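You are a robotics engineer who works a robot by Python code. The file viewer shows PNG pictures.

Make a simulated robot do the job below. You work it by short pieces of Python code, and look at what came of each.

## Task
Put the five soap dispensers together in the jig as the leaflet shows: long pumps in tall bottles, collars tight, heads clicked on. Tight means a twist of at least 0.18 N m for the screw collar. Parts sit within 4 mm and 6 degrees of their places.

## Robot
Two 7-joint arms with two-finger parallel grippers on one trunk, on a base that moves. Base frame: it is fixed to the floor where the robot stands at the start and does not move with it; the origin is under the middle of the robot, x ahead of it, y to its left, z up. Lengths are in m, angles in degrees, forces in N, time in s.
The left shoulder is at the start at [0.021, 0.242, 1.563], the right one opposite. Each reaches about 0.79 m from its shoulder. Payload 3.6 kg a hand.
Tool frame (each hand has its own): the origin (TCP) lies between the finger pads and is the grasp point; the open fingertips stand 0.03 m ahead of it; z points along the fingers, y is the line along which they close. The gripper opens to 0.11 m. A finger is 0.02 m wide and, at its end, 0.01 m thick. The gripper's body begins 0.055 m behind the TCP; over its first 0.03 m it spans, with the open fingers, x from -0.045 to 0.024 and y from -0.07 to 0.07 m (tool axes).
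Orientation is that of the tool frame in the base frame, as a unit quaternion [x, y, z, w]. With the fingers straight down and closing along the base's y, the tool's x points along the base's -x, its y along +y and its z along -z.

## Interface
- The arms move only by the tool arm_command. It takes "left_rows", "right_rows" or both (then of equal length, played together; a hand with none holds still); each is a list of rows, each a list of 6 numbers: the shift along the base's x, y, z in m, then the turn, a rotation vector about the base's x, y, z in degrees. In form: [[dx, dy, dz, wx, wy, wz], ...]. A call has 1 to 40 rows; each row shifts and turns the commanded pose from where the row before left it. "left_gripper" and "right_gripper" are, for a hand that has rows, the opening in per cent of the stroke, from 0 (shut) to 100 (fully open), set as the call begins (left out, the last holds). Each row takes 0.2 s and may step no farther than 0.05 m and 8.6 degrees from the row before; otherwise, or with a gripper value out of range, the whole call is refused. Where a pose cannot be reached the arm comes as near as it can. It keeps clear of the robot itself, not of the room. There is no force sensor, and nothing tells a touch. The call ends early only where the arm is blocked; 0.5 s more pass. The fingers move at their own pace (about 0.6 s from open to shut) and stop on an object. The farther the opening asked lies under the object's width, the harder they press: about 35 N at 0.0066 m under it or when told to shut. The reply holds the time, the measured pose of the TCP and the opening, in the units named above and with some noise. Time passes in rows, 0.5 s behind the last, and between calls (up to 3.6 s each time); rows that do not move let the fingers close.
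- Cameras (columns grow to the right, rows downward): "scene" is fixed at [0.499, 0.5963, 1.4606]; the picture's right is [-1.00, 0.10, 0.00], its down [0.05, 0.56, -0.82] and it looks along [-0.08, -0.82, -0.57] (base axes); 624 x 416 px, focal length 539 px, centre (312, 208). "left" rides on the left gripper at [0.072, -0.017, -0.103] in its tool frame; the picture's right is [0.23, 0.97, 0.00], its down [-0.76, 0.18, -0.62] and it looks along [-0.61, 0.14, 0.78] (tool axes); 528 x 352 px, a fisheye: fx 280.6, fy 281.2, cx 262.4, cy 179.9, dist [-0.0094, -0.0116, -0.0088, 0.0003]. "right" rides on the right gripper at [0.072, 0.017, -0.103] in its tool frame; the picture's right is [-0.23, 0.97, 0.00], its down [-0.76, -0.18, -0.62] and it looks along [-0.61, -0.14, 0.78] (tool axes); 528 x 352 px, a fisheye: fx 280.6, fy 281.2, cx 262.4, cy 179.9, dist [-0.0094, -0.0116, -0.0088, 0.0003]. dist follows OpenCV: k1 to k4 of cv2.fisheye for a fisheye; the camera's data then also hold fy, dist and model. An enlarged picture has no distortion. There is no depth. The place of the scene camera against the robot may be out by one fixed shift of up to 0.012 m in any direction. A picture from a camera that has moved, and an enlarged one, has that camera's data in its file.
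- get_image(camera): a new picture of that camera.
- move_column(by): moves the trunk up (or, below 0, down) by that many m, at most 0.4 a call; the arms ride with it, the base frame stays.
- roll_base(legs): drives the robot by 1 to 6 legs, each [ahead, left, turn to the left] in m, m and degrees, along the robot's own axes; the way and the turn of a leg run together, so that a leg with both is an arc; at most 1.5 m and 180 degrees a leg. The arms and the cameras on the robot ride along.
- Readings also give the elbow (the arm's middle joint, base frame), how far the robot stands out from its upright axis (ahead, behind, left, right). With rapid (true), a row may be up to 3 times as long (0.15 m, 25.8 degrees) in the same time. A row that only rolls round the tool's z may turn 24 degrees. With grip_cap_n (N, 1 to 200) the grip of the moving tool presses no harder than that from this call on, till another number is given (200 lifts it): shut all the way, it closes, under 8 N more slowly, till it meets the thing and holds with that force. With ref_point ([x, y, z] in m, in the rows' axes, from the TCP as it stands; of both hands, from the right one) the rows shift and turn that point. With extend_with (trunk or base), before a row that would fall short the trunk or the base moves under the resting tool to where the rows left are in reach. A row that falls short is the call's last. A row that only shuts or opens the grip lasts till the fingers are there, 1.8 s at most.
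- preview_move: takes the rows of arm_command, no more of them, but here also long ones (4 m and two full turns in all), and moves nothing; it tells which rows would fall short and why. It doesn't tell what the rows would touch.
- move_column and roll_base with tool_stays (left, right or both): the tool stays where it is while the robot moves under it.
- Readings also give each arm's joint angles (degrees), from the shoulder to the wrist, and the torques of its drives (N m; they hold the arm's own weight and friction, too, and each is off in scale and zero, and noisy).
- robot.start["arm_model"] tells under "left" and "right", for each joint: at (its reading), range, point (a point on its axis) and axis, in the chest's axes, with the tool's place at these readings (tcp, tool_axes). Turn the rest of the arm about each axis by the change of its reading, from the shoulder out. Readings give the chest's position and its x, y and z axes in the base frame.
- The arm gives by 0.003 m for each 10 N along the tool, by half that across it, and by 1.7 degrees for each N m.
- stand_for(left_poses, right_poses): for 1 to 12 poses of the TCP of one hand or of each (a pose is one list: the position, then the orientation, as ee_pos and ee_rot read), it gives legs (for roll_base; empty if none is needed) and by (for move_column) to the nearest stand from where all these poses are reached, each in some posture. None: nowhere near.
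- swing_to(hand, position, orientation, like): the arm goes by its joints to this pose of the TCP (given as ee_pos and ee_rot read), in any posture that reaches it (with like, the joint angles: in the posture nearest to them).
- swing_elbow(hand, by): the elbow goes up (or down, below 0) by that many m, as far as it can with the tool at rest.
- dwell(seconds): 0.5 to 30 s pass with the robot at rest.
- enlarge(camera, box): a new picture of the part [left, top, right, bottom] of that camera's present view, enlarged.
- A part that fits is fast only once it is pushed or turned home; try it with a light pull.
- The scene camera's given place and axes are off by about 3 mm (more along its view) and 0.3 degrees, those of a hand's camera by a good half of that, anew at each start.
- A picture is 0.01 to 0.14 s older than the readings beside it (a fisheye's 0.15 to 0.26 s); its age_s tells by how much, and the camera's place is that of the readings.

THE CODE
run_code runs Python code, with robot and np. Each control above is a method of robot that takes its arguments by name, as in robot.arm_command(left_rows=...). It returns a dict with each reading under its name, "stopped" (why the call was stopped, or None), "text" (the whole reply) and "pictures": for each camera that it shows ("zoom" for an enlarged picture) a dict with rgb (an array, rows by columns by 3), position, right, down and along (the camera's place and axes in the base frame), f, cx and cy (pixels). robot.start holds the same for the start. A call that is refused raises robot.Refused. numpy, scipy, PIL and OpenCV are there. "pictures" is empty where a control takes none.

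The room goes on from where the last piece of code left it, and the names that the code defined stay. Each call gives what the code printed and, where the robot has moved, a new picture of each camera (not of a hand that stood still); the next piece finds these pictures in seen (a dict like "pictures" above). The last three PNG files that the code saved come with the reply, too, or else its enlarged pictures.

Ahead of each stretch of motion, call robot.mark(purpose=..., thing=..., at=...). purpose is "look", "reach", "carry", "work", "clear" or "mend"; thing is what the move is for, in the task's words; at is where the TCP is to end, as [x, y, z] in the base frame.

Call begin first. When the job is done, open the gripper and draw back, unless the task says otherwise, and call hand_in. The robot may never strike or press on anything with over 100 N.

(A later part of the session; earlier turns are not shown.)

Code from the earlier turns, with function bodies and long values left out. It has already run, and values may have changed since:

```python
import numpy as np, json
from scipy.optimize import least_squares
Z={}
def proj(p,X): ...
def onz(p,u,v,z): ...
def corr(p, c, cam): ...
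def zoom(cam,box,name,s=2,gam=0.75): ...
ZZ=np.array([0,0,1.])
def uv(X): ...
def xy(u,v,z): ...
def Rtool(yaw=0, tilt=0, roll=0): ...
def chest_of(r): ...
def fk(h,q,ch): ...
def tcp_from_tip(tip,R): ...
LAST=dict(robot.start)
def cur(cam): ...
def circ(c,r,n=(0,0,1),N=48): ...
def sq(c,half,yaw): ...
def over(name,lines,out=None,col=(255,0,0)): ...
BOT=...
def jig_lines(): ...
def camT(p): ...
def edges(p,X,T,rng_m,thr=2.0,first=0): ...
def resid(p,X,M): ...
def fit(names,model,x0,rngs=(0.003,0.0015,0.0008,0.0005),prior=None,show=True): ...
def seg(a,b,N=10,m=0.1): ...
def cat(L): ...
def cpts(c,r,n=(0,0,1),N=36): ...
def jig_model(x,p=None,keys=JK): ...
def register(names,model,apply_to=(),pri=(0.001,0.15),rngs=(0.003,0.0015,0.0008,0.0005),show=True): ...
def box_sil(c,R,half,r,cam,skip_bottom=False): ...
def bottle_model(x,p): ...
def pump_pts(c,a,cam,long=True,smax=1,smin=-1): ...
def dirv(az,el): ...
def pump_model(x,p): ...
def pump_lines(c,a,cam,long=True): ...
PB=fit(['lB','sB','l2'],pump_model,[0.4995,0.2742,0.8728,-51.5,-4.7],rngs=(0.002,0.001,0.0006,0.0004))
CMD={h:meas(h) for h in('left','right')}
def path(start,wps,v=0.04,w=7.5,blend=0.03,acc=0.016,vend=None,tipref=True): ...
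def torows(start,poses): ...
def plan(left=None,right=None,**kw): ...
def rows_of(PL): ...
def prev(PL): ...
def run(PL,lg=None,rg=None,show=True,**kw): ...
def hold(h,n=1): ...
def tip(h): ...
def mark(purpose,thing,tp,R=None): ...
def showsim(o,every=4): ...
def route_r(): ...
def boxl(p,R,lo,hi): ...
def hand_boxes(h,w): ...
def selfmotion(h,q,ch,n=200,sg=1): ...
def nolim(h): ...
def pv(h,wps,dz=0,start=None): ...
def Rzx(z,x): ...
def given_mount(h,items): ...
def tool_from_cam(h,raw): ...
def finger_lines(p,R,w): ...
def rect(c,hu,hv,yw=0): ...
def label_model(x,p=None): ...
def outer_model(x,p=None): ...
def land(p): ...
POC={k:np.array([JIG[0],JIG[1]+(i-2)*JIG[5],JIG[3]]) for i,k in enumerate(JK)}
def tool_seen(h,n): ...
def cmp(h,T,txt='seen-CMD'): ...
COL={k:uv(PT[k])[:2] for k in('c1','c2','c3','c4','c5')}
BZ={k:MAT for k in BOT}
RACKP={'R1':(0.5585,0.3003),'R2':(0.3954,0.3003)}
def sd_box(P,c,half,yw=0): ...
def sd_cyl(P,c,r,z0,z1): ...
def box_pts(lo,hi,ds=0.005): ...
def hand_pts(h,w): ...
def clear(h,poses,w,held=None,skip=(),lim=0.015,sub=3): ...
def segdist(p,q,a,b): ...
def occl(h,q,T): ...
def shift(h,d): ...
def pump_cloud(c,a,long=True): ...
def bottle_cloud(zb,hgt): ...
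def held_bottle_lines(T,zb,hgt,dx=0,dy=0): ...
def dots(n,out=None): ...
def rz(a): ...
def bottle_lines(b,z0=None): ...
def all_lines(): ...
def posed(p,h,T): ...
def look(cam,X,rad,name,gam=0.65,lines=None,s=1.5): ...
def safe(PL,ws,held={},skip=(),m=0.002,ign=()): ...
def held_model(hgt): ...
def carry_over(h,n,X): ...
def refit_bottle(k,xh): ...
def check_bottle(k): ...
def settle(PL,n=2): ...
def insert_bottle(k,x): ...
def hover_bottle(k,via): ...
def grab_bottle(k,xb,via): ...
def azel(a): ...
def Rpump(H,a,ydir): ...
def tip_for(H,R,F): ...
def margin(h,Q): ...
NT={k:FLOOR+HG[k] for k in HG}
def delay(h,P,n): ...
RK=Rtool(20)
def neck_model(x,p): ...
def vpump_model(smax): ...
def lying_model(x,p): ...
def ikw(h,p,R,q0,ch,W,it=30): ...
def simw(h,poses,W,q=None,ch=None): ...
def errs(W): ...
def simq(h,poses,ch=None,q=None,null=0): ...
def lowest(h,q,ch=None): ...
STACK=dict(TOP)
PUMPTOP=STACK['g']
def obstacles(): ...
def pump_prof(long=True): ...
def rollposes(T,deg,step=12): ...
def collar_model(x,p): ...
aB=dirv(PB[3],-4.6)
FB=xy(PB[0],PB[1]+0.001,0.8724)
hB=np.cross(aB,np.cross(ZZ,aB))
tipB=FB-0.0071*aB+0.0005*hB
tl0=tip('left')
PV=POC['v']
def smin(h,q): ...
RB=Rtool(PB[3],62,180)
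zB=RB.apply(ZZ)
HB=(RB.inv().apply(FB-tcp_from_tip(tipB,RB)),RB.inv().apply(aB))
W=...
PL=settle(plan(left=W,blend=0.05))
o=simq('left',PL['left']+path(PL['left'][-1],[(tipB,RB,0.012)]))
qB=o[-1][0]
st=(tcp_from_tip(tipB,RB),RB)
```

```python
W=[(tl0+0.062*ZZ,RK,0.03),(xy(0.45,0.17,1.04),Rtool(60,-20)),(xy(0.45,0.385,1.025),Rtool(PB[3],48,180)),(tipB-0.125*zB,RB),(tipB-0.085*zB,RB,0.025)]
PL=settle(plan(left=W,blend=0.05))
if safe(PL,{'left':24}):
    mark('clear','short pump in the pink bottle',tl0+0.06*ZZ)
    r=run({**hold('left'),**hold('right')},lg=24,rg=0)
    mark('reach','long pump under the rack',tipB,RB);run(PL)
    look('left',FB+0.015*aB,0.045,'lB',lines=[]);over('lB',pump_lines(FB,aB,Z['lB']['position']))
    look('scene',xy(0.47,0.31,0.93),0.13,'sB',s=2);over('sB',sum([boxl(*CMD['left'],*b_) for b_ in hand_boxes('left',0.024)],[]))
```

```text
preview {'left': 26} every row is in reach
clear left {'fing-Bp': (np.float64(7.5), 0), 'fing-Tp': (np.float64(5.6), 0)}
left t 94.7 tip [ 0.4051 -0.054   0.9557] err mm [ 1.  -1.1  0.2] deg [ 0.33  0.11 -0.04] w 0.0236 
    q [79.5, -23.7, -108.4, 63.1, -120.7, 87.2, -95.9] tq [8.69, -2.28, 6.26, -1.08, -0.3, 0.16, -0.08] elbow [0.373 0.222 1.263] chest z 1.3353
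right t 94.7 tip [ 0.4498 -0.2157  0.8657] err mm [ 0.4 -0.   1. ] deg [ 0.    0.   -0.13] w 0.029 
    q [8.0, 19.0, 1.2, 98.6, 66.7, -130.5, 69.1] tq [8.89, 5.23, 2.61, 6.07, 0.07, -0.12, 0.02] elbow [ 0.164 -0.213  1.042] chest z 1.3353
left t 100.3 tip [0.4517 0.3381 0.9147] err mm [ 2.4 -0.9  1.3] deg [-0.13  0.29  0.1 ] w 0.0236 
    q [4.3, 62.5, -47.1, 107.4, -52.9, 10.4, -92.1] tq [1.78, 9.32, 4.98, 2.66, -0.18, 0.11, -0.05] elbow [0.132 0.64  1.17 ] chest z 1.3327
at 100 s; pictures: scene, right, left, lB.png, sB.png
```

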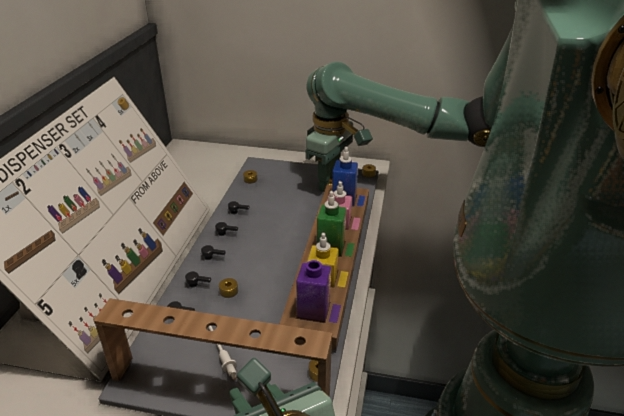

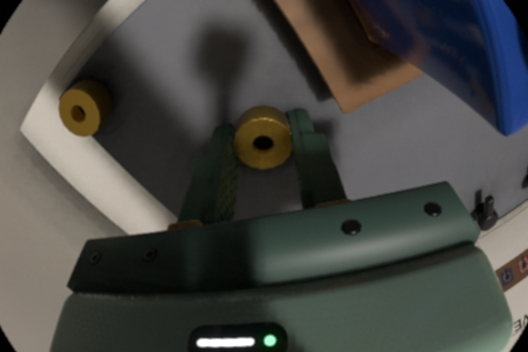

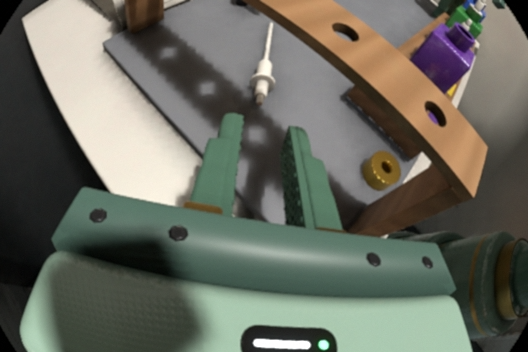

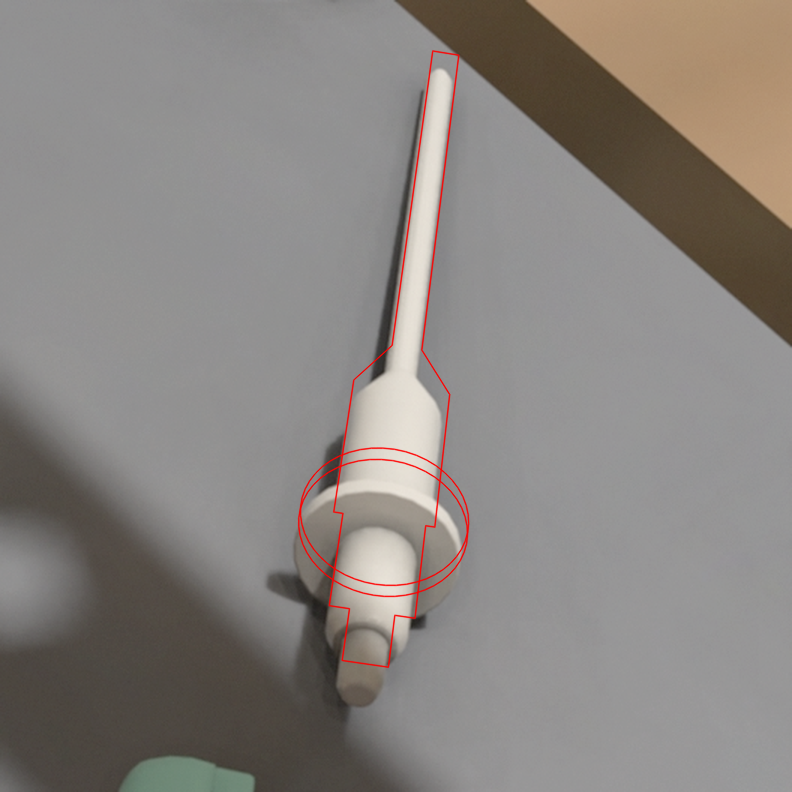

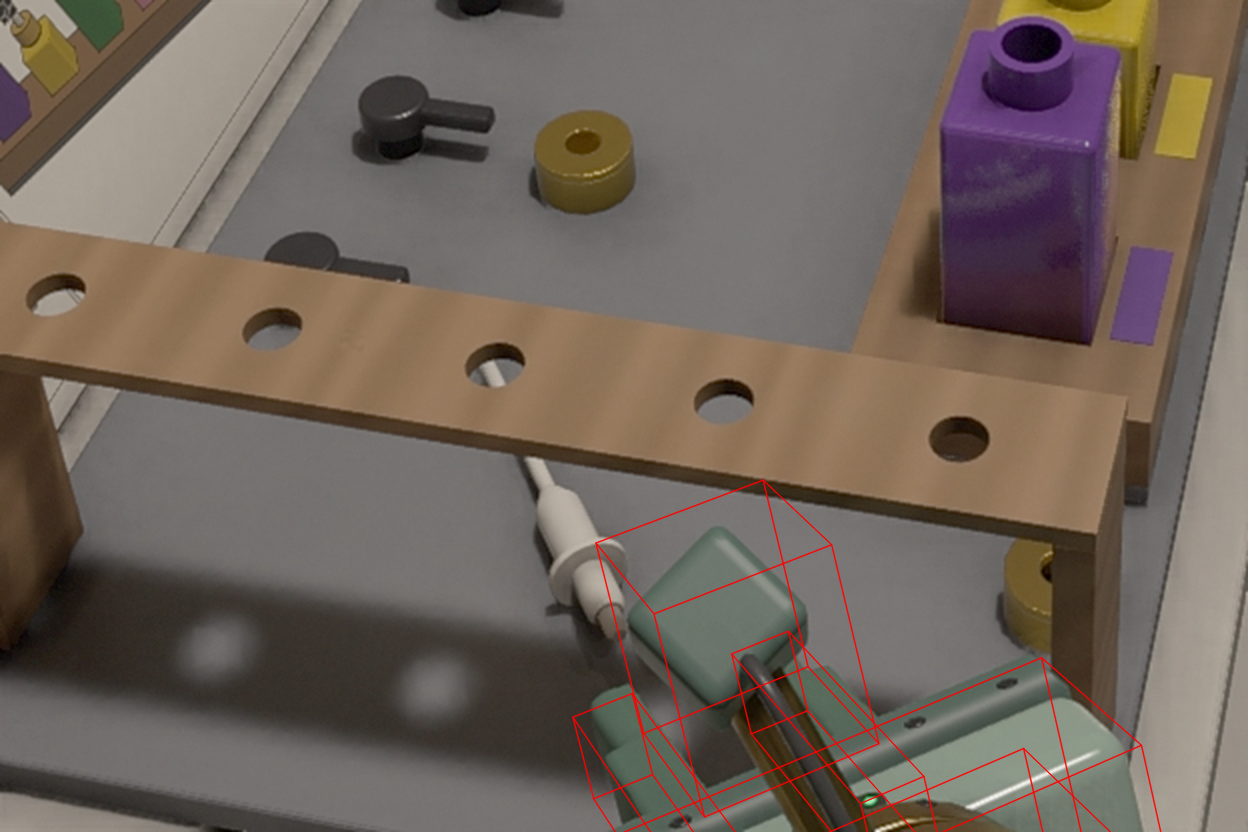

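```python
def rack_model(x,p=None):
    u0,v0,z,pitch,r_,hw=x;L=[cpts(xy(u0+(i-2)*pitch,v0,z),r_,N=24) for i in range(5)]
    L+=[seg(xy(0.365,v0+s_*hw,z),xy(0.64,v0+s_*hw,z),40,0.02) for s_ in(-1,1)];return cat(L)
look('scene',xy(0.5,0.3,0.9745),0.14,'sR')
RK_=fit(['sR'],rack_model,[0.5041,0.3003,0.9745,0.0545,0.007,0.0203],rngs=(0.002,0.001,0.0005),prior=[0.005,0.005,1e-5,0.001,0.001,0.002])
look('left',xy(0.45,0.3,0.9745),0.03,'lr1');look('left',xy(0.395,0.3,0.9745),0.03,'lr2');look('left',xy(0.38,0.251,0.875),0.03,'lr3');look('left',xy(0.63,0.33,0.865),0.05,'lr4')
x5=fit(['lr3'],collar_model,[*uv(onz('lr3',400,375,0.8777))],rngs=(0.003,0.002,0.001,0.0005),prior=[0.01,0.01,0.0001])
L=[circ(xy(RK_[0]+(i-2)*RK_[3],RK_[1],0.9745),RK_[4]) for i in range(5)]+[np.array([xy(0.36,RK_[1]+s_*RK_[5],0.9745),xy(0.64,RK_[1]+s_*RK_[5],0.9745)]) for s_ in(-1,1)]+[circ(xy(*COL['c5'],0.8777),0.0148)]
for n in('lr1','lr2','lr3'): over(n,L)
```

```text
fit ['sR'] [0.5041 0.3005 0.9745 0.0545 0.0066 0.02  ] n 206 inl 0.99 med 0.10mm
fit ['lr3'] [0.3796 0.2484 0.8777] n 29 inl 0.69 med 0.14mm
at 100 s; pictures: lr1.png, lr2.png, lr3.png
```

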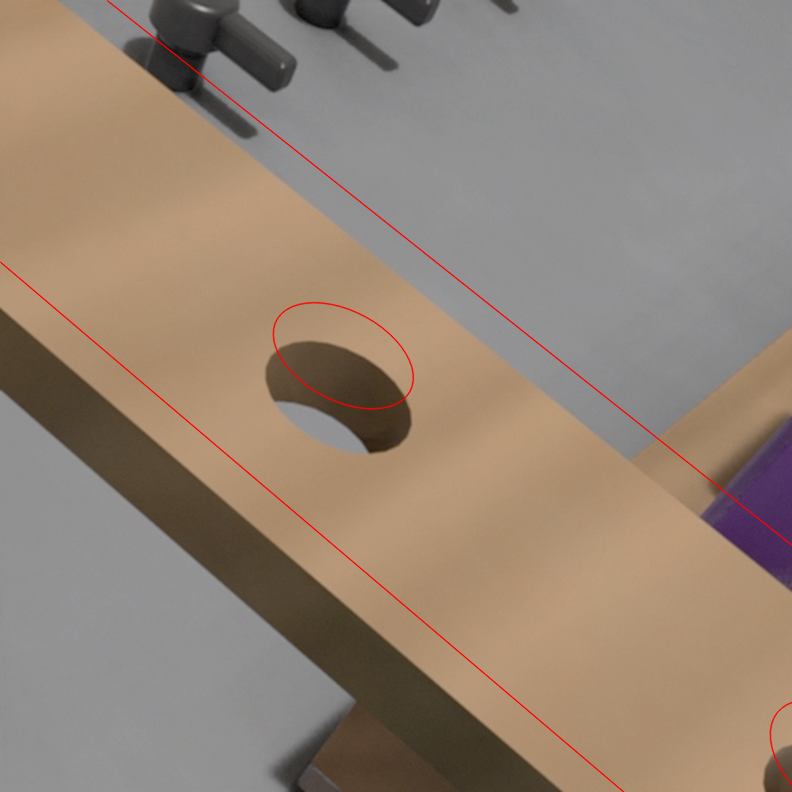

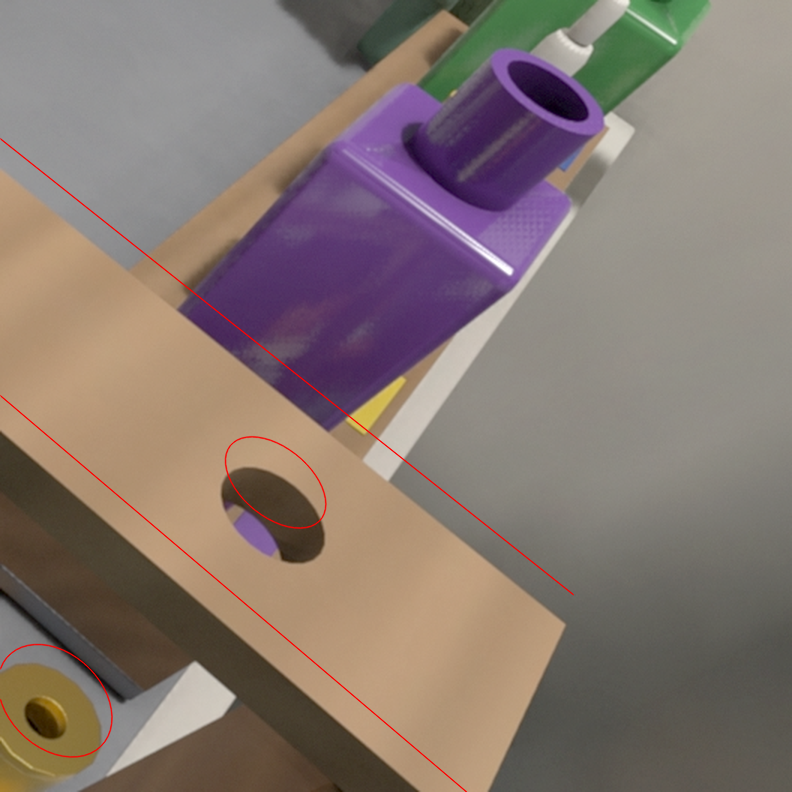

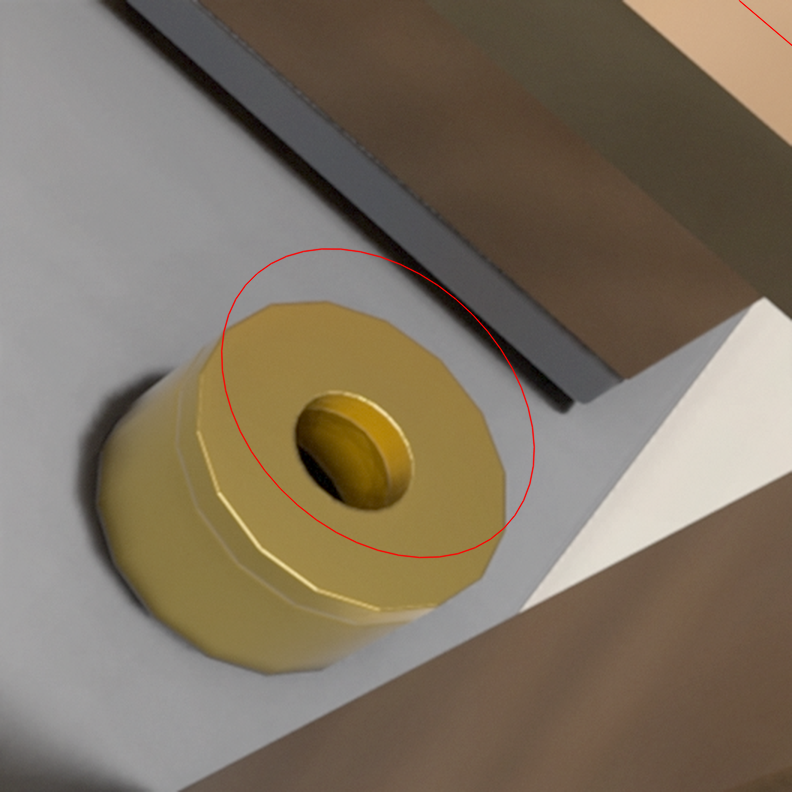

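```python
P3=[('lr1',339,397,xy(RK_[0]-RK_[3],RK_[1],0.9745)),('lr2',273,515,xy(RK_[0]-2*RK_[3],RK_[1],0.9745)),('lr2',548,91,xy(PV[0],PV[1],NT['v'])),('lr3',354,451,xy(0.3797,0.2513,0.8777)),('lB',361,694,xy(PB[0],PB[1],0.8724)-0.0245*aB),('lB',440,72,xy(PB[0],PB[1],0.8724)+0.102*aB)]
s_=least_squares(lambda c:np.r_[np.concatenate([(proj(corr(Z[n],c*1e-3,0),X)-[u_,v_])/4 for n,u_,v_,X in P3]),c[3:]/3],np.zeros(6));c_=s_.x*1e-3;print(s_.x,np.round(s_.fun*4))
for n in('lr1','lr2','lr3','lB'): Z[n+'c']=corr(Z[n],c_,0)
T=tool_seen('left','lBc');cmp('left',T)
look('scene',tip('left'),0.03,'sF',s=2,lines=finger_lines(*CMD['left'],0.0236))
p,R=CMD['left'];look('left',p+R.apply([0,0,0.025]),0.025,'lF',lines=finger_lines(p,R,0.0236))
```

```text
[ 1.007  -4.5256  1.382  -1.171   3.4979 -2.4086] [-5. -1. -2.  2. -4.  3. 10. -1. -4. -2. -0. -0. -2.  5. -3.]
seen-CMD left tip mm [ 2.23 -4.2   0.67] deg [-0.11  0.22  0.04]
at 100 s; pictures: sF.png, lF.png
```

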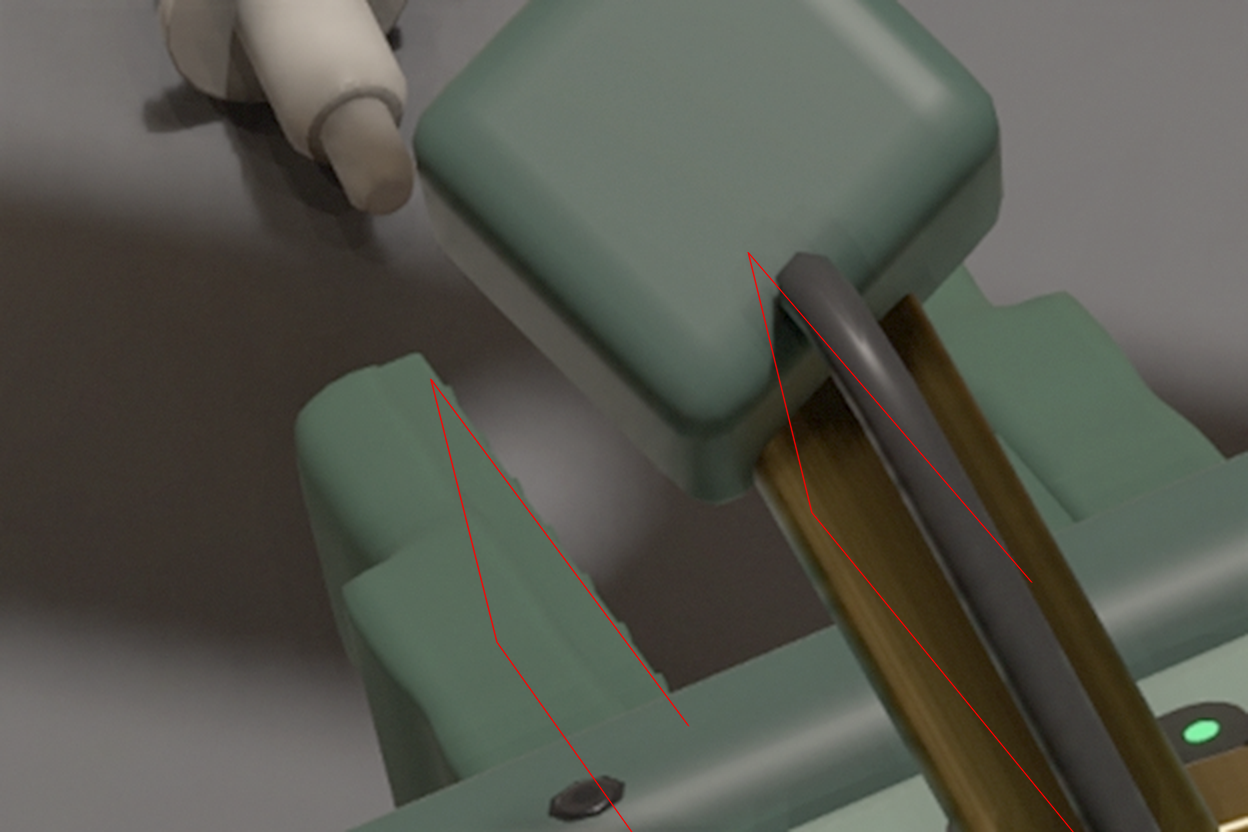

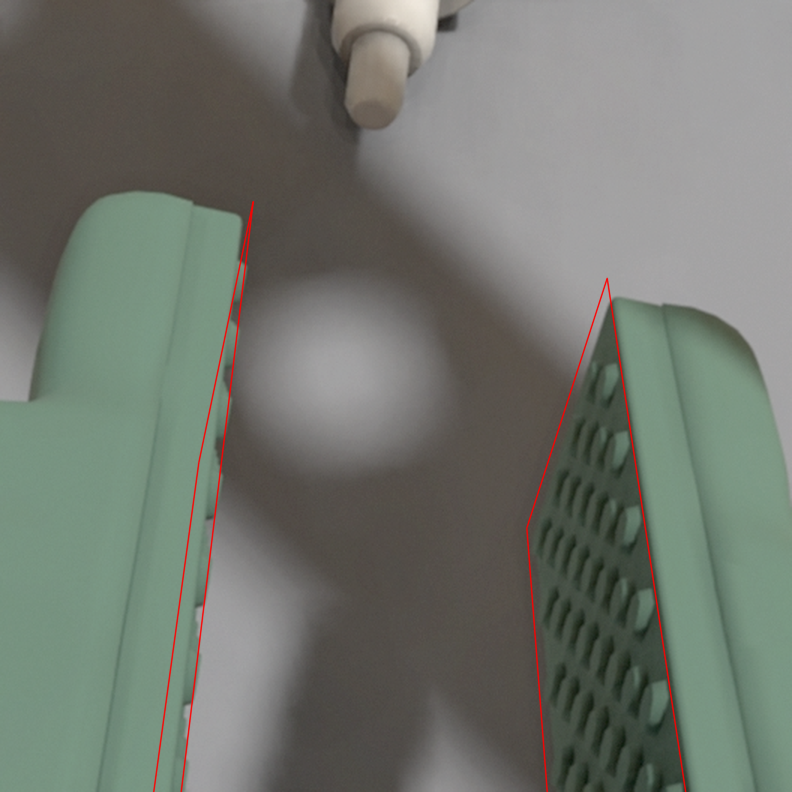

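```python
offB=xy(0.0017,-0.0032,0.0006);shift('left',offB)
FB=xy(PB[0],PB[1],0.8724);tipB=FB-0.0071*aB+0.0005*hB
PL=settle(plan(left=[(tipB-0.04*zB+0.001*ZZ,RB,0.025),(tipB+0.0005*ZZ,RB,0.012)],blend=0.02))
if safe(PL,{'left':24}):
    run(PL)
    look('left',FB-0.003*aB,0.03,'lB',lines=[]);over('lB',pump_lines(FB,aB,Z['lB']['position']))
    look('scene',FB-0.003*aB,0.035,'sF',s=2);over('sF',pump_lines(FB,aB,Z['sF']['position'])+finger_lines(*CMD['left'],0.0236))
    look('scene',xy(0.47,0.31,0.93),0.13,'sB',lines=[])
```

```text
preview {'left': 9} every row is in reach
clear left {'body-beam': (np.float64(12.7), 2), 'fing-mat': (np.float64(3.1), 6), 'body-mat': (np.float64(13.1), 6)}
left t 102.2 tip [0.495  0.2806 0.8741] err mm [-0.8  1.6  0.1] deg [-0.13  0.29  0.1 ] w 0.0236 
    q [20.6, 50.5, -63.0, 95.2, -57.6, 6.5, -85.2] tq [4.6, 6.84, 4.93, 2.92, -0.17, -0.01, -0.05] elbow [0.19  0.597 1.129] chest z 1.3327
at 102 s; pictures: scene, left, lB.png, sF.png, sB.png
```

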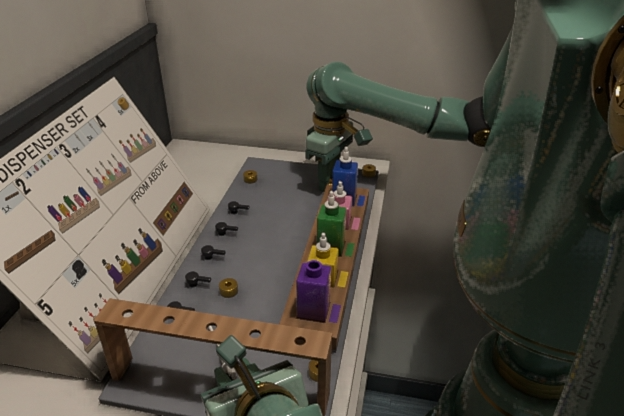

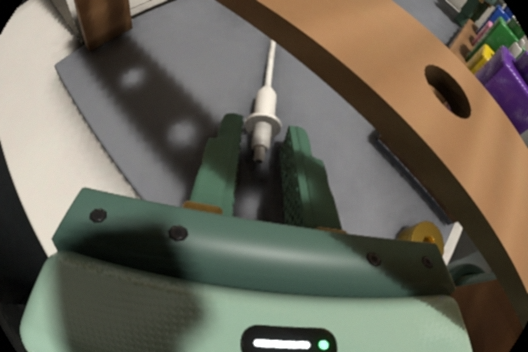

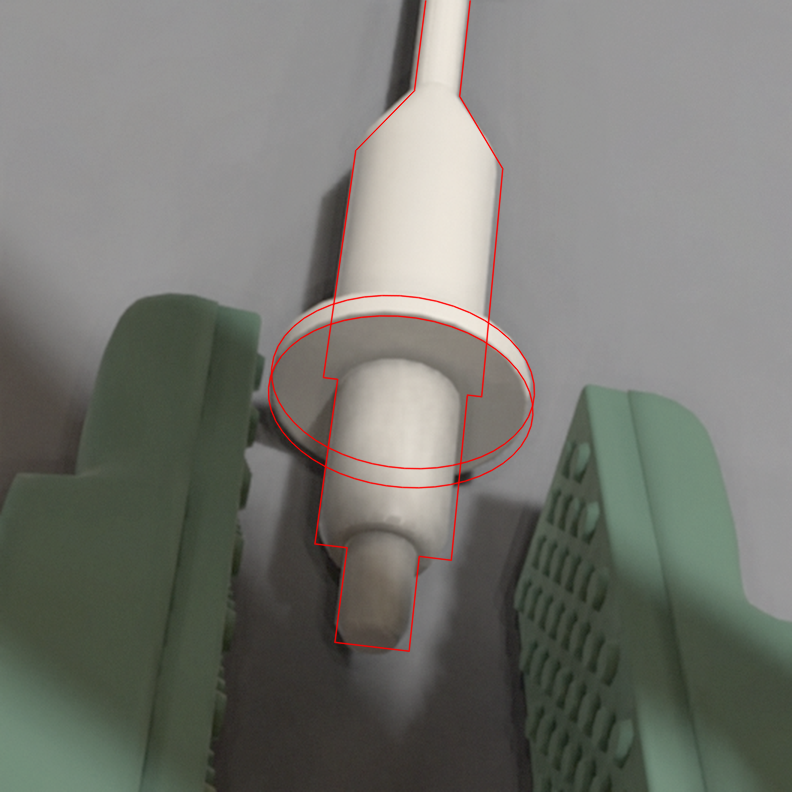

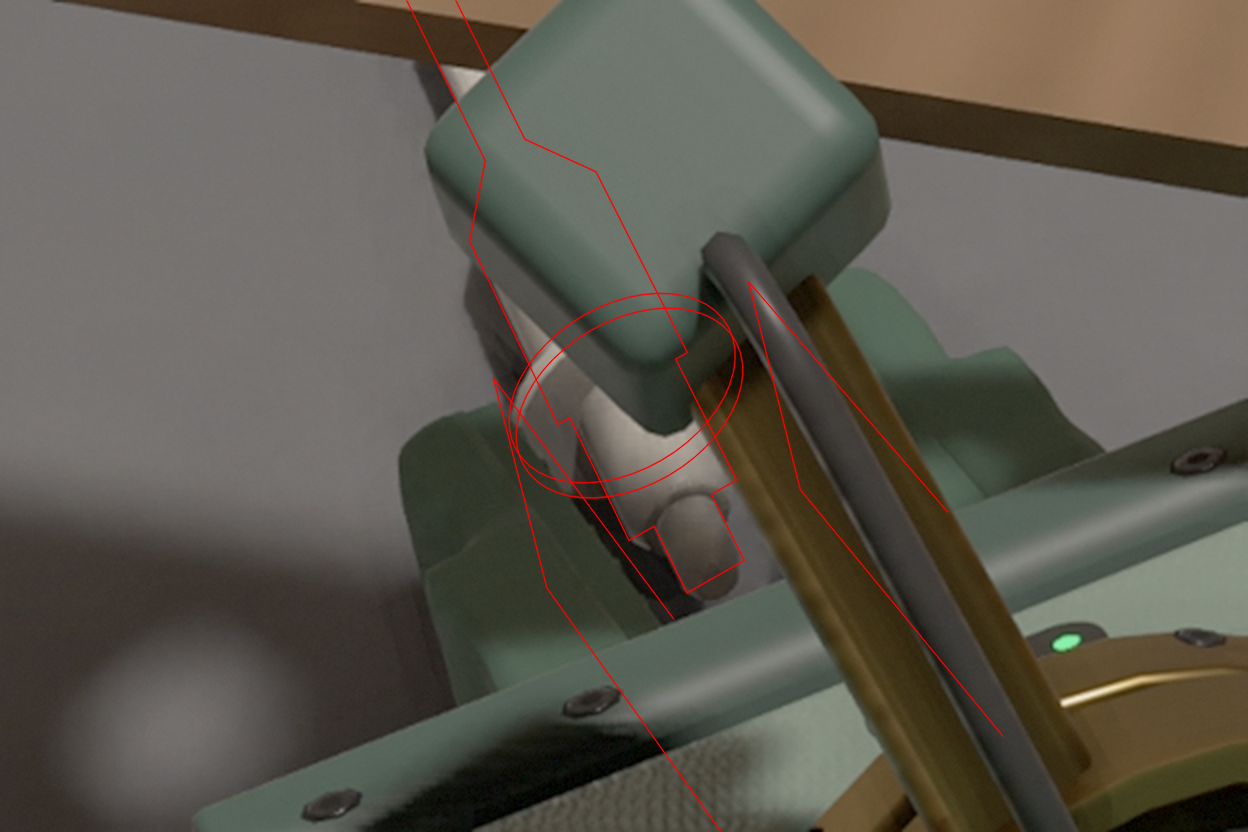

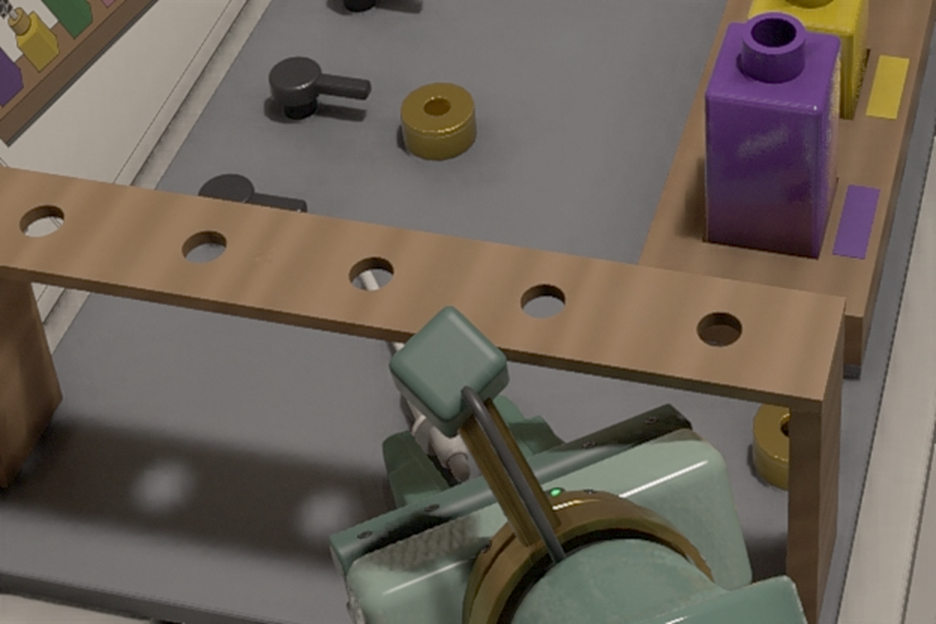

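```python
r=run({'left':[(CMD['left'][0]+0.0008*aB,RB)]},lg=0)
p,R=CMD['left'];HB=(R.inv().apply(FB-p),R.inv().apply(aB));tb=tip('left')
look('left',FB+0.02*aB,0.04,'lB',lines=[]);over('lB',pump_lines(FB,aB,Z['lB']['position']))
cand={}
for yw in(128,100,70):
  for mt,mv in((25,0.40),(35,0.39),(45,0.38)):
    RI=Rpump(HB[1],-ZZ,dirv(yw+90,0));tI=tip_for(HB,RI,xy(PV[0],PV[1],NT['v']+0.109))
    W2=[(tb+xy(-0.003,0.008,0.010),RB,0.015),(tb+xy(-0.025,0.125,0.065),RB),(xy(0.47,mv,1.07),Rtool(PB[3],mt,180)),(xy(0.46,0.29,1.115),Rtool(PB[3],0,180)),(tI+xy(0.005,0.02,0.012),RI),(tI,RI,0.015)]
    Pp=path(CMD['left'],W2,blend=0.03);o2=simq('left',Pp);cand[yw,mt]=(Pp,RI,tI)
    print(yw,mt,len(Pp),np.round(o2[-1][0]),'%.4f'%max(x[1] for x in o2),margin('left',[x[0] for x in o2]).round(),np.abs(np.diff([x[0] for x in o2],axis=0)).max(0).round(),pv('left',W2+[(tI-0.109*ZZ,RI)])[:150])
```

```text
left t 102.8 tip [0.4954 0.2807 0.874 ] err mm [-0.9  2.4  0.1] deg [-0.13  0.29  0.1 ] w 0.0089 
    q [20.5, 50.5, -62.8, 95.1, -57.7, 6.7, -85.3] tq [3.61, 5.9, 5.2, 2.07, -0.28, 0.11, -0.17] elbow [0.19  0.595 1.124] chest z 1.3327
128 25 19 [  86.    9.  -89.   97. -136.  141.  -16.] 0.0000 [65. 32. 58. 17. 24. 23. 73.] [18. 10. 18.  7. 34. 19. 37.] every row is in reach
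128 35 19 [  87.    9.  -90.   97. -135.  140.  -15.] 0.0000 [65. 32. 57. 15. 25. 24. 74.] [20. 11. 21.  9. 35. 20. 38.] every row is in reach
128 45 20 [  87.    9.  -90.   97. -135.  139.  -15.] 0.0000 [65. 32. 57. 13. 25. 24. 73.] [20. 10. 15.  9. 32. 19. 38.] every row is in reach
100 25 21 [  92.    6.  -96.  102. -136.  136.  -34.] 0.0000 [65. 29. 51. 17. 24. 28. 73.] [20. 10. 17.  7. 33. 19. 38.] every row is in reach
100 35 21 [  93.    6.  -96.  102. -135.  135.  -34.] 0.0000 [65. 29. 51. 15. 25. 28. 73.] [19. 11. 18.  9. 36. 20. 39.] every row is in reach
100 45 22 [  93.    6.  -96.  102. -135.  135.  -33.] 0.0000 [65. 29. 51. 13. 25. 29. 73.] [21. 10. 16.  9. 31. 19. 38.] every row is in reach
70 25 24 [  97.    5. -100.  111. -138.  129.  -51.] 0.0000 [65. 28. 47. 17. 24. 34. 74.] [19. 10. 20.  8. 34. 19. 36.] every row is in reach
70 35 24 [  97.    5. -100.  111. -137.  129.  -51.] 0.0000 [66. 28. 47. 15. 25. 35. 74.] [22. 11. 23.  9. 35. 20. 36.] every row is in reach
70 45 26 [  97.    5. -100.  111. -137.  128.  -51.] 0.0000 [65. 28. 47. 13. 25. 35. 73.] [22.  9. 18.  8. 29. 18. 37.] every row is in reach
at 103 s; pictures: scene, left, lB.png
```

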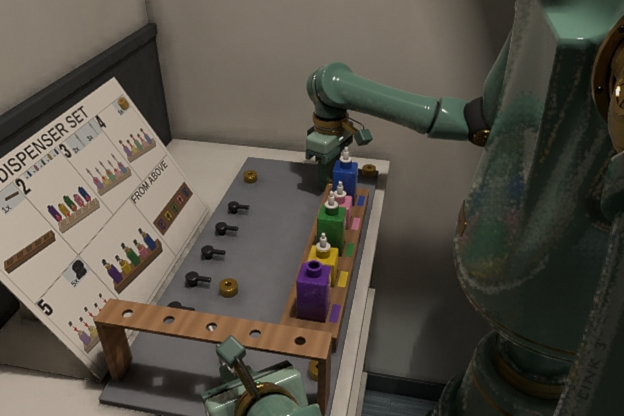

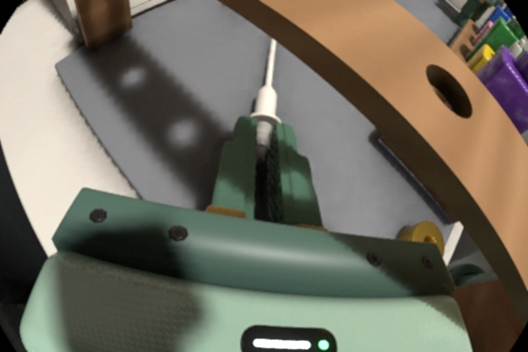

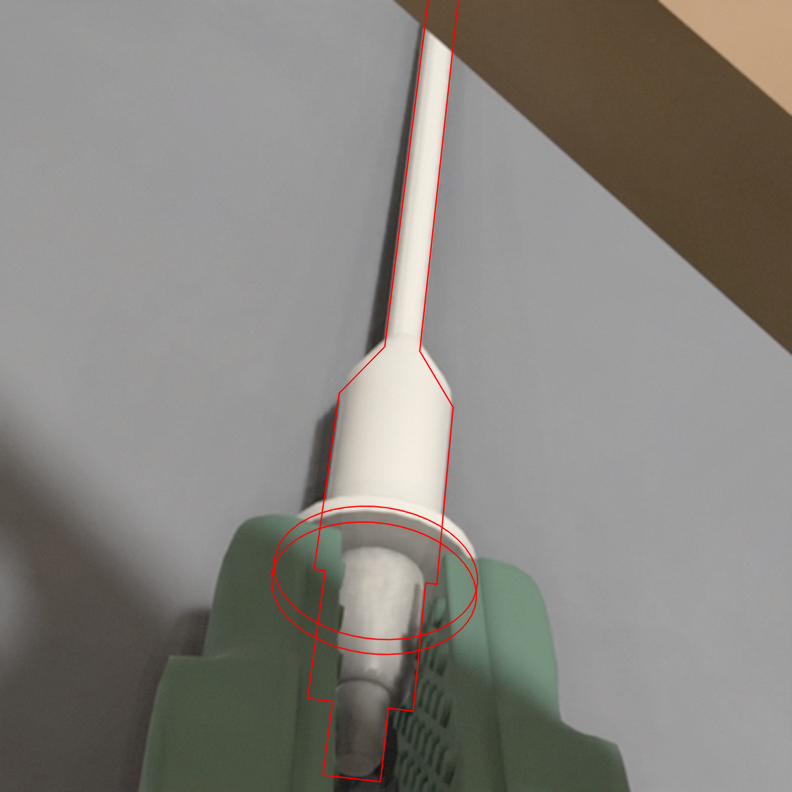

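```python
import inspect
print(cand.keys())
print(tip('left'), tip('right'), offB, HB)
```

```text
dict_keys([(128, 25), (128, 35), (128, 45), (100, 25), (100, 35), (100, 45), (70, 25), (70, 35), (70, 45)])
[0.5564 0.119  0.8739] [ 0.3655 -0.339   0.8647] [ 0.0007 -0.0036  0.0006] (array([ 0.0016, -0.    ,  0.0362]), array([0.3971, 0.    , 0.9178]))
at 103 s; pictures: none, as the robot has not moved
```

```python
for key in [(128,25),(128,35),(100,35),(70,35),(100,45)]:
    poses,RI,tI=cand[key]
    print('=====',key,len(poses),uv(tI))
    clear('left',poses,10,pump_cloud(*HB))
```

```text
===== (128, 25) 19 [0.4057 0.1703 1.0948]
clear left {'fing-mat': (np.float64(5.5), 0), 'body-beam': (np.float64(10.6), 0), 'held-mat': (np.float64(2.4), 0), 'held-beam': (np.float64(3.8), 7), 'held-Bv': (np.float64(6.8), 18)}
===== (128, 35) 19 [0.4057 0.1703 1.0948]
clear left {'fing-mat': (np.float64(5.5), 0), 'body-beam': (np.float64(10.6), 0), 'held-mat': (np.float64(2.4), 0), 'held-beam': (np.float64(-2.7), 6), 'held-Bv': (np.float64(6.8), 18)}
===== (100, 35) 21 [0.4053 0.1701 1.0948]
clear left {'fing-mat': (np.float64(5.4), 0), 'body-beam': (np.float64(10.6), 0), 'held-mat': (np.float64(2.4), 0), 'held-beam': (np.float64(-2.6), 6), 'held-Bv': (np.float64(6.8), 20)}
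===== (70, 35) 24 [0.4048 0.1701 1.0948]
clear left {'fing-mat': (np.float64(5.5), 0), 'body-beam': (np.float64(10.6), 0), 'held-mat': (np.float64(2.4), 0), 'held-beam': (np.float64(-1.8), 6), 'held-Bv': (np.float64(6.8), 23)}
===== (100, 45) 22 [0.4053 0.1701 1.0948]
clear left {'fing-mat': (np.float64(5.5), 0), 'body-beam': (np.float64(10.6), 0), 'held-mat': (np.float64(2.4), 0), 'held-beam': (np.float64(-0.8), 6), 'held-Bv': (np.float64(6.8), 21)}
at 103 s; pictures: none, as the robot has not moved
```

```python
poses,RI,tI=cand[(128,25)]
S=simq('left',poses)
for (p,R),s in zip(poses,S):
    tp=p+R.apply([0,0,0.03]);F=p+R.apply(HB[0]);a=R.apply(HB[1])
    print(np.round(uv(tp),3),'tube',np.round(uv(F+a*0.102),3),'z',np.round(uv(R.apply([0,0,1])),2),'x',np.round(uv(R.apply([1,0,0])),2),np.round(s[0]).astype(int),np.round(s[3],3))
print(BOT,BZ,STACK,RACKP)
```

```text
[0.494 0.285 0.881] tube [0.561 0.2   0.871] z [ 0.55 -0.69 -0.47] x [ 0.29 -0.37  0.88] [ 21  52 -64  97 -57   6 -84] [0.189 0.602 1.135]
[0.491 0.301 0.891] tube [0.557 0.216 0.881] z [ 0.55 -0.69 -0.47] x [ 0.29 -0.37  0.88] [ 19  55 -60  99 -57   8 -85] [0.179 0.611 1.143]
[0.485 0.332 0.905] tube [0.552 0.247 0.895] z [ 0.55 -0.69 -0.47] x [ 0.29 -0.37  0.88] [ 13  59 -52 101 -56  13 -89] [0.159 0.625 1.155]
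[0.478 0.367 0.922] tube [0.545 0.282 0.912] z [ 0.55 -0.69 -0.47] x [ 0.29 -0.37  0.88] [  5  62 -42 102 -53  19 -95] [0.139 0.639 1.171]
[0.472 0.399 0.939] tube [0.539 0.314 0.928] z [ 0.54 -0.69 -0.48] x [ 0.3  -0.38  0.88] [ -1  67 -35 104 -49  23 -99] [0.126 0.652 1.193]
[0.471 0.403 0.964] tube [0.537 0.32  0.941] z [ 0.51 -0.64 -0.57] x [ 0.36 -0.45  0.82] [ 17  77 -53 111 -61  16 -75] [0.149 0.67  1.245]
[0.471 0.402 0.99 ] tube [0.534 0.322 0.954] z [ 0.46 -0.58 -0.68] x [ 0.42 -0.53  0.74] [ 35  81 -67 118 -94  22 -38] [0.16  0.675 1.274]
[0.471 0.401 1.016] tube [0.53  0.326 0.967] z [ 0.4  -0.51 -0.76] x [ 0.47 -0.6   0.64] [  40   81  -64  122 -109   38  -26] [0.164 0.676 1.282]
[0.47  0.401 1.043] tube [0.526 0.33  0.981] z [ 0.33 -0.43 -0.84] x [ 0.52 -0.66  0.54] [  45   80  -60  125 -116   56  -24] [0.176 0.673 1.282]
[0.47  0.398 1.068] tube [0.52  0.334 0.996] z [ 0.26 -0.34 -0.9 ] x [ 0.56 -0.71  0.43] [  51   75  -57  126 -122   76  -25] [0.198 0.667 1.276]
[0.467 0.369 1.083] tube [0.511 0.313 1.001] z [ 0.19 -0.24 -0.95] x [ 0.59 -0.75  0.31] [  60   66  -60  127 -131   95  -24] [0.243 0.646 1.262]
[0.464 0.337 1.096] tube [0.501 0.29  1.006] z [ 0.11 -0.14 -0.98] x [ 0.61 -0.77  0.18] [  69   56  -65  125 -137  110  -22] [0.295 0.614 1.262]
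[0.461 0.304 1.109] tube [0.491 0.267 1.012] z [ 0.03 -0.04 -1.  ] x [ 0.62 -0.78  0.06] [  77   46  -72  120 -139  122  -22] [0.341 0.575 1.275]
[0.451 0.272 1.114] tube [0.473 0.245 1.011] z [-0.05  0.06 -1.  ] x [ 0.62 -0.78 -0.07] [  82   36  -77  116 -140  129  -20] [0.375 0.532 1.289]
[0.436 0.241 1.111] tube [0.449 0.224 1.005] z [-0.12  0.16 -0.98] x [ 0.6  -0.77 -0.2 ] [  85   27  -82  111 -139  135  -18] [0.399 0.487 1.297]
[0.421 0.211 1.109] tube [0.426 0.204 1.   ] z [-0.2   0.25 -0.95] x [ 0.58 -0.75 -0.32] [  87   18  -86  104 -137  139  -17] [0.414 0.44  1.304]
[0.412 0.191 1.106] tube [0.412 0.191 0.997] z [-0.24  0.3  -0.92] x [ 0.57 -0.73 -0.38] [  88   13  -89  100 -136  141  -17] [0.419 0.411 1.306]
[0.408 0.179 1.1  ] tube [0.407 0.18  0.992] z [-0.24  0.31 -0.92] x [ 0.57 -0.72 -0.4 ] [  87   10  -89   98 -136  141  -17] [0.42  0.396 1.302]
[0.406 0.17  1.095] tube [0.405 0.171 0.986] z [-0.24  0.31 -0.92] x [ 0.57 -0.72 -0.4 ] [  86    9  -89   97 -136  141  -16] [0.42  0.388 1.298]
{'v': [np.float64(0.4051), np.float64(0.17104), 0, 0.1104], 'y': [np.float64(0.4051), np.float64(0.09637), 0, 0.0822], 'g': [np.float64(0.4051), np.float64(0.0217), 0, 0.1102], 'p': [np.float64(0.4051), np.float64(-0.05297), 0, 0.0822], 'b': [np.float64(0.4051), np.float64(-0.12764), 0, 0.1102]} {'v': 0.8693, 'y': 0.8693, 'g': 0.8693, 'p': 0.8693, 'b': 0.8693} {'g': [(0.0105, 0.002), (0.0052, 0.016), (0.003, 0.0245)], 'y': [(0.0105, 0.002), (0.0052, 0.016), (0.003, 0.0245)], 'b': [(0.0105, 0.002), (0.0052, 0.016), (0.003, 0.0245)], 'p': [(0.0105, 0.002), (0.0052, 0.016), (0.003, 0.0245)]} {}
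at 103 s; pictures: none, as the robot has not moved
```

```python
tb=tip('left');tbu=uv(tb);RB=CMD['left'][1]
_,RI,tI=cand[(128,25)]
def mkB(dv=0.142,mv=0.415,mt=30,v2=0.025):
    Rm=Rtool(-51.8,mt,180)
    return plan(left=[(xy(*(tbu+[-.004,.010,.009])),RB,0.012),(xy(*(tbu+[-.028,dv,.072])),RB,0.04),(xy(0.47,mv,1.075),Rm,v2),(xy(0.45,0.28,1.128),Rtool(-51.8,-2,180),0.04),(tI+ZZ*0.004-offB*0,RI,0.035)])
for a in [(0.142,0.415,30,0.03),(0.142,0.415,25,0.03),(0.145,0.42,35,0.03)]:
    PL=mkB(*a);S=simq('left',PL['left']);Q=np.array([LAST['left_joint angles']]+[s[0] for s in S])
    print(a,len(PL['left']),'maxstep',np.abs(np.diff(Q,axis=0)).max(0).round(),'margin',margin('left',Q).round(),'err',max(s[1] for s in S))
    safe(settle(PL),{'left':10},{'left':pump_cloud(*HB)},ign=('held-mat',))
```

```text
(0.142, 0.415, 30, 0.03) 21 maxstep [16. 10. 14.  6. 21. 20. 26.] margin [61. 31. 60. 16. 21. 19. 70.] err 3.540547738013612e-05
preview {'left': 23} every row is in reach
clear left {'fing-mat': (np.float64(4.9), 0), 'body-mat': (np.float64(14.9), 0), 'body-beam': (np.float64(11.9), 0), 'held-mat': (np.float64(1.9), 0), 'held-Bv': (np.float64(10.8), 20)}
(0.142, 0.415, 25, 0.03) 21 maxstep [16. 10. 14.  6. 21. 19. 26.] margin [61. 31. 60. 17. 20. 19. 71.] err 3.76759278818489e-05
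preview {'left': 23} every row is in reach
clear left {'fing-mat': (np.float64(4.9), 0), 'body-mat': (np.float64(14.9), 0), 'body-beam': (np.float64(11.9), 0), 'held-mat': (np.float64(1.9), 0), 'held-Bv': (np.float64(10.8), 20)}
(0.145, 0.42, 35, 0.03) 21 maxstep [15.  9. 13.  6. 21. 20. 25.] margin [61. 31. 60. 15. 20. 19. 69.] err 2.3961179767714633e-05
preview {'left': 23} every row is in reach
clear left {'fing-mat': (np.float64(4.9), 0), 'body-mat': (np.float64(14.8), 0), 'body-beam': (np.float64(11.9), 0), 'held-mat': (np.float64(1.8), 0), 'held-Bv': (np.float64(10.8), 20)}
at 103 s; pictures: scene
```

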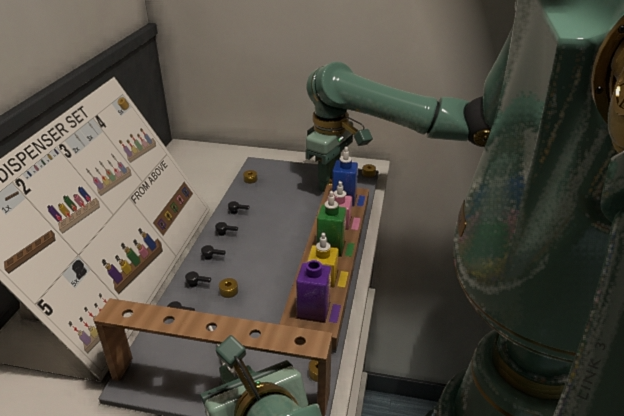

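```python
PL=settle(mkB(0.142,0.415,30,0.03),1)
if safe(PL,{'left':10},{'left':pump_cloud(*HB)},ign=('held-mat',)):
    mark('carry','long pump into the purple bottle',tI,RI)
    r=run(PL)
```

```text
preview {'left': 22} every row is in reach
clear left {'fing-mat': (np.float64(4.9), 0), 'body-mat': (np.float64(14.9), 0), 'body-beam': (np.float64(11.9), 0), 'held-mat': (np.float64(1.9), 0), 'held-Bv': (np.float64(10.8), 20)}
left t 107.6 tip [0.4056 0.1735 1.0977] err mm [-0.1  3.4 -1.1] deg [-0.35 -0.02  0.22] w 0.0089 
    q [87.7, 9.3, -90.2, 97.2, -133.5, 138.2, -14.2] tq [10.41, 0.64, 7.47, -0.68, -0.13, 0.4, -0.11] elbow [0.42 0.39 1.31] chest z 1.3337
at 108 s; pictures: scene, left
```

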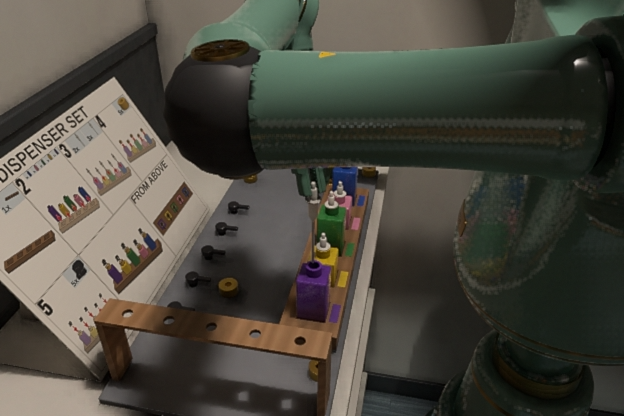

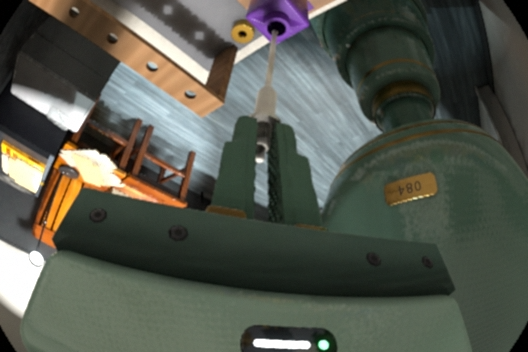

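```python
shift('left',-offB)
p,R=CMD['left'];F=p+R.apply(HB[0]);a=R.apply(HB[1]);print(uv(F),uv(a))
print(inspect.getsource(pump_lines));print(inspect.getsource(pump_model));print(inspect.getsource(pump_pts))
N=xy(POC['v'][0],POC['v'][1],NT['v'])
L=pump_lines(F,a)+[circ(N,0.011),circ(N,0.008)] 
look('scene',N+ZZ*0.06,0.085,'s1',lines=L)
look('left',N+ZZ*0.03,0.05,'l1',lines=L)
look('left',F,0.035,'l2',lines=L)
```

```text
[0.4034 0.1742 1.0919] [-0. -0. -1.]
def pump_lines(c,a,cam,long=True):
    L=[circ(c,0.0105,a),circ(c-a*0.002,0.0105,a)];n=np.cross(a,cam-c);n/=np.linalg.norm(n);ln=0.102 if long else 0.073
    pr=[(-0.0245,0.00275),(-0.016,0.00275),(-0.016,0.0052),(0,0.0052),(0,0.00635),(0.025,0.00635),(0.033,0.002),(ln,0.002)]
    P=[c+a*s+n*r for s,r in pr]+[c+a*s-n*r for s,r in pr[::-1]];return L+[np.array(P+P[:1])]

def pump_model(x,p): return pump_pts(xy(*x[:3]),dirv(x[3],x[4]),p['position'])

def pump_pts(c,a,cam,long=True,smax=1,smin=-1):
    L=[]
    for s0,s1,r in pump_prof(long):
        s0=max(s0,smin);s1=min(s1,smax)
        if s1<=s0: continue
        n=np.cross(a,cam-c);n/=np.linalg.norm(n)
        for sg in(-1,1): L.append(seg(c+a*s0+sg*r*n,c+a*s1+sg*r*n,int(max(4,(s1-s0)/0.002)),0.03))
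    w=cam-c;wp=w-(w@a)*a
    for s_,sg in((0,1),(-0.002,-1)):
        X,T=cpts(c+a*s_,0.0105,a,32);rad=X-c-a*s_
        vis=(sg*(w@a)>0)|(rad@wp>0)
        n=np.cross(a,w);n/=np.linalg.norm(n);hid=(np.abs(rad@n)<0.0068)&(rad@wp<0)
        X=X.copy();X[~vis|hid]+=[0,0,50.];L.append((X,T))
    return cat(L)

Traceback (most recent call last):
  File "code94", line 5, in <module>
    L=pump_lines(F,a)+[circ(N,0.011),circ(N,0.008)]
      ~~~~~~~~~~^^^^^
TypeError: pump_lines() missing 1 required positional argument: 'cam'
at 108 s; pictures: none, as the robot has not moved
```

```python
look('scene',N+ZZ*0.06,0.085,'s1');look('left',N+ZZ*0.03,0.05,'l1');look('left',F,0.035,'l2')
for n in('s1','l1','l2'): over(n,pump_lines(F,a,Z[n]['position'])+[circ(N,0.011),circ(N,0.008)])
```

```text
at 108 s; pictures: s1.png, l1.png, l2.png
```

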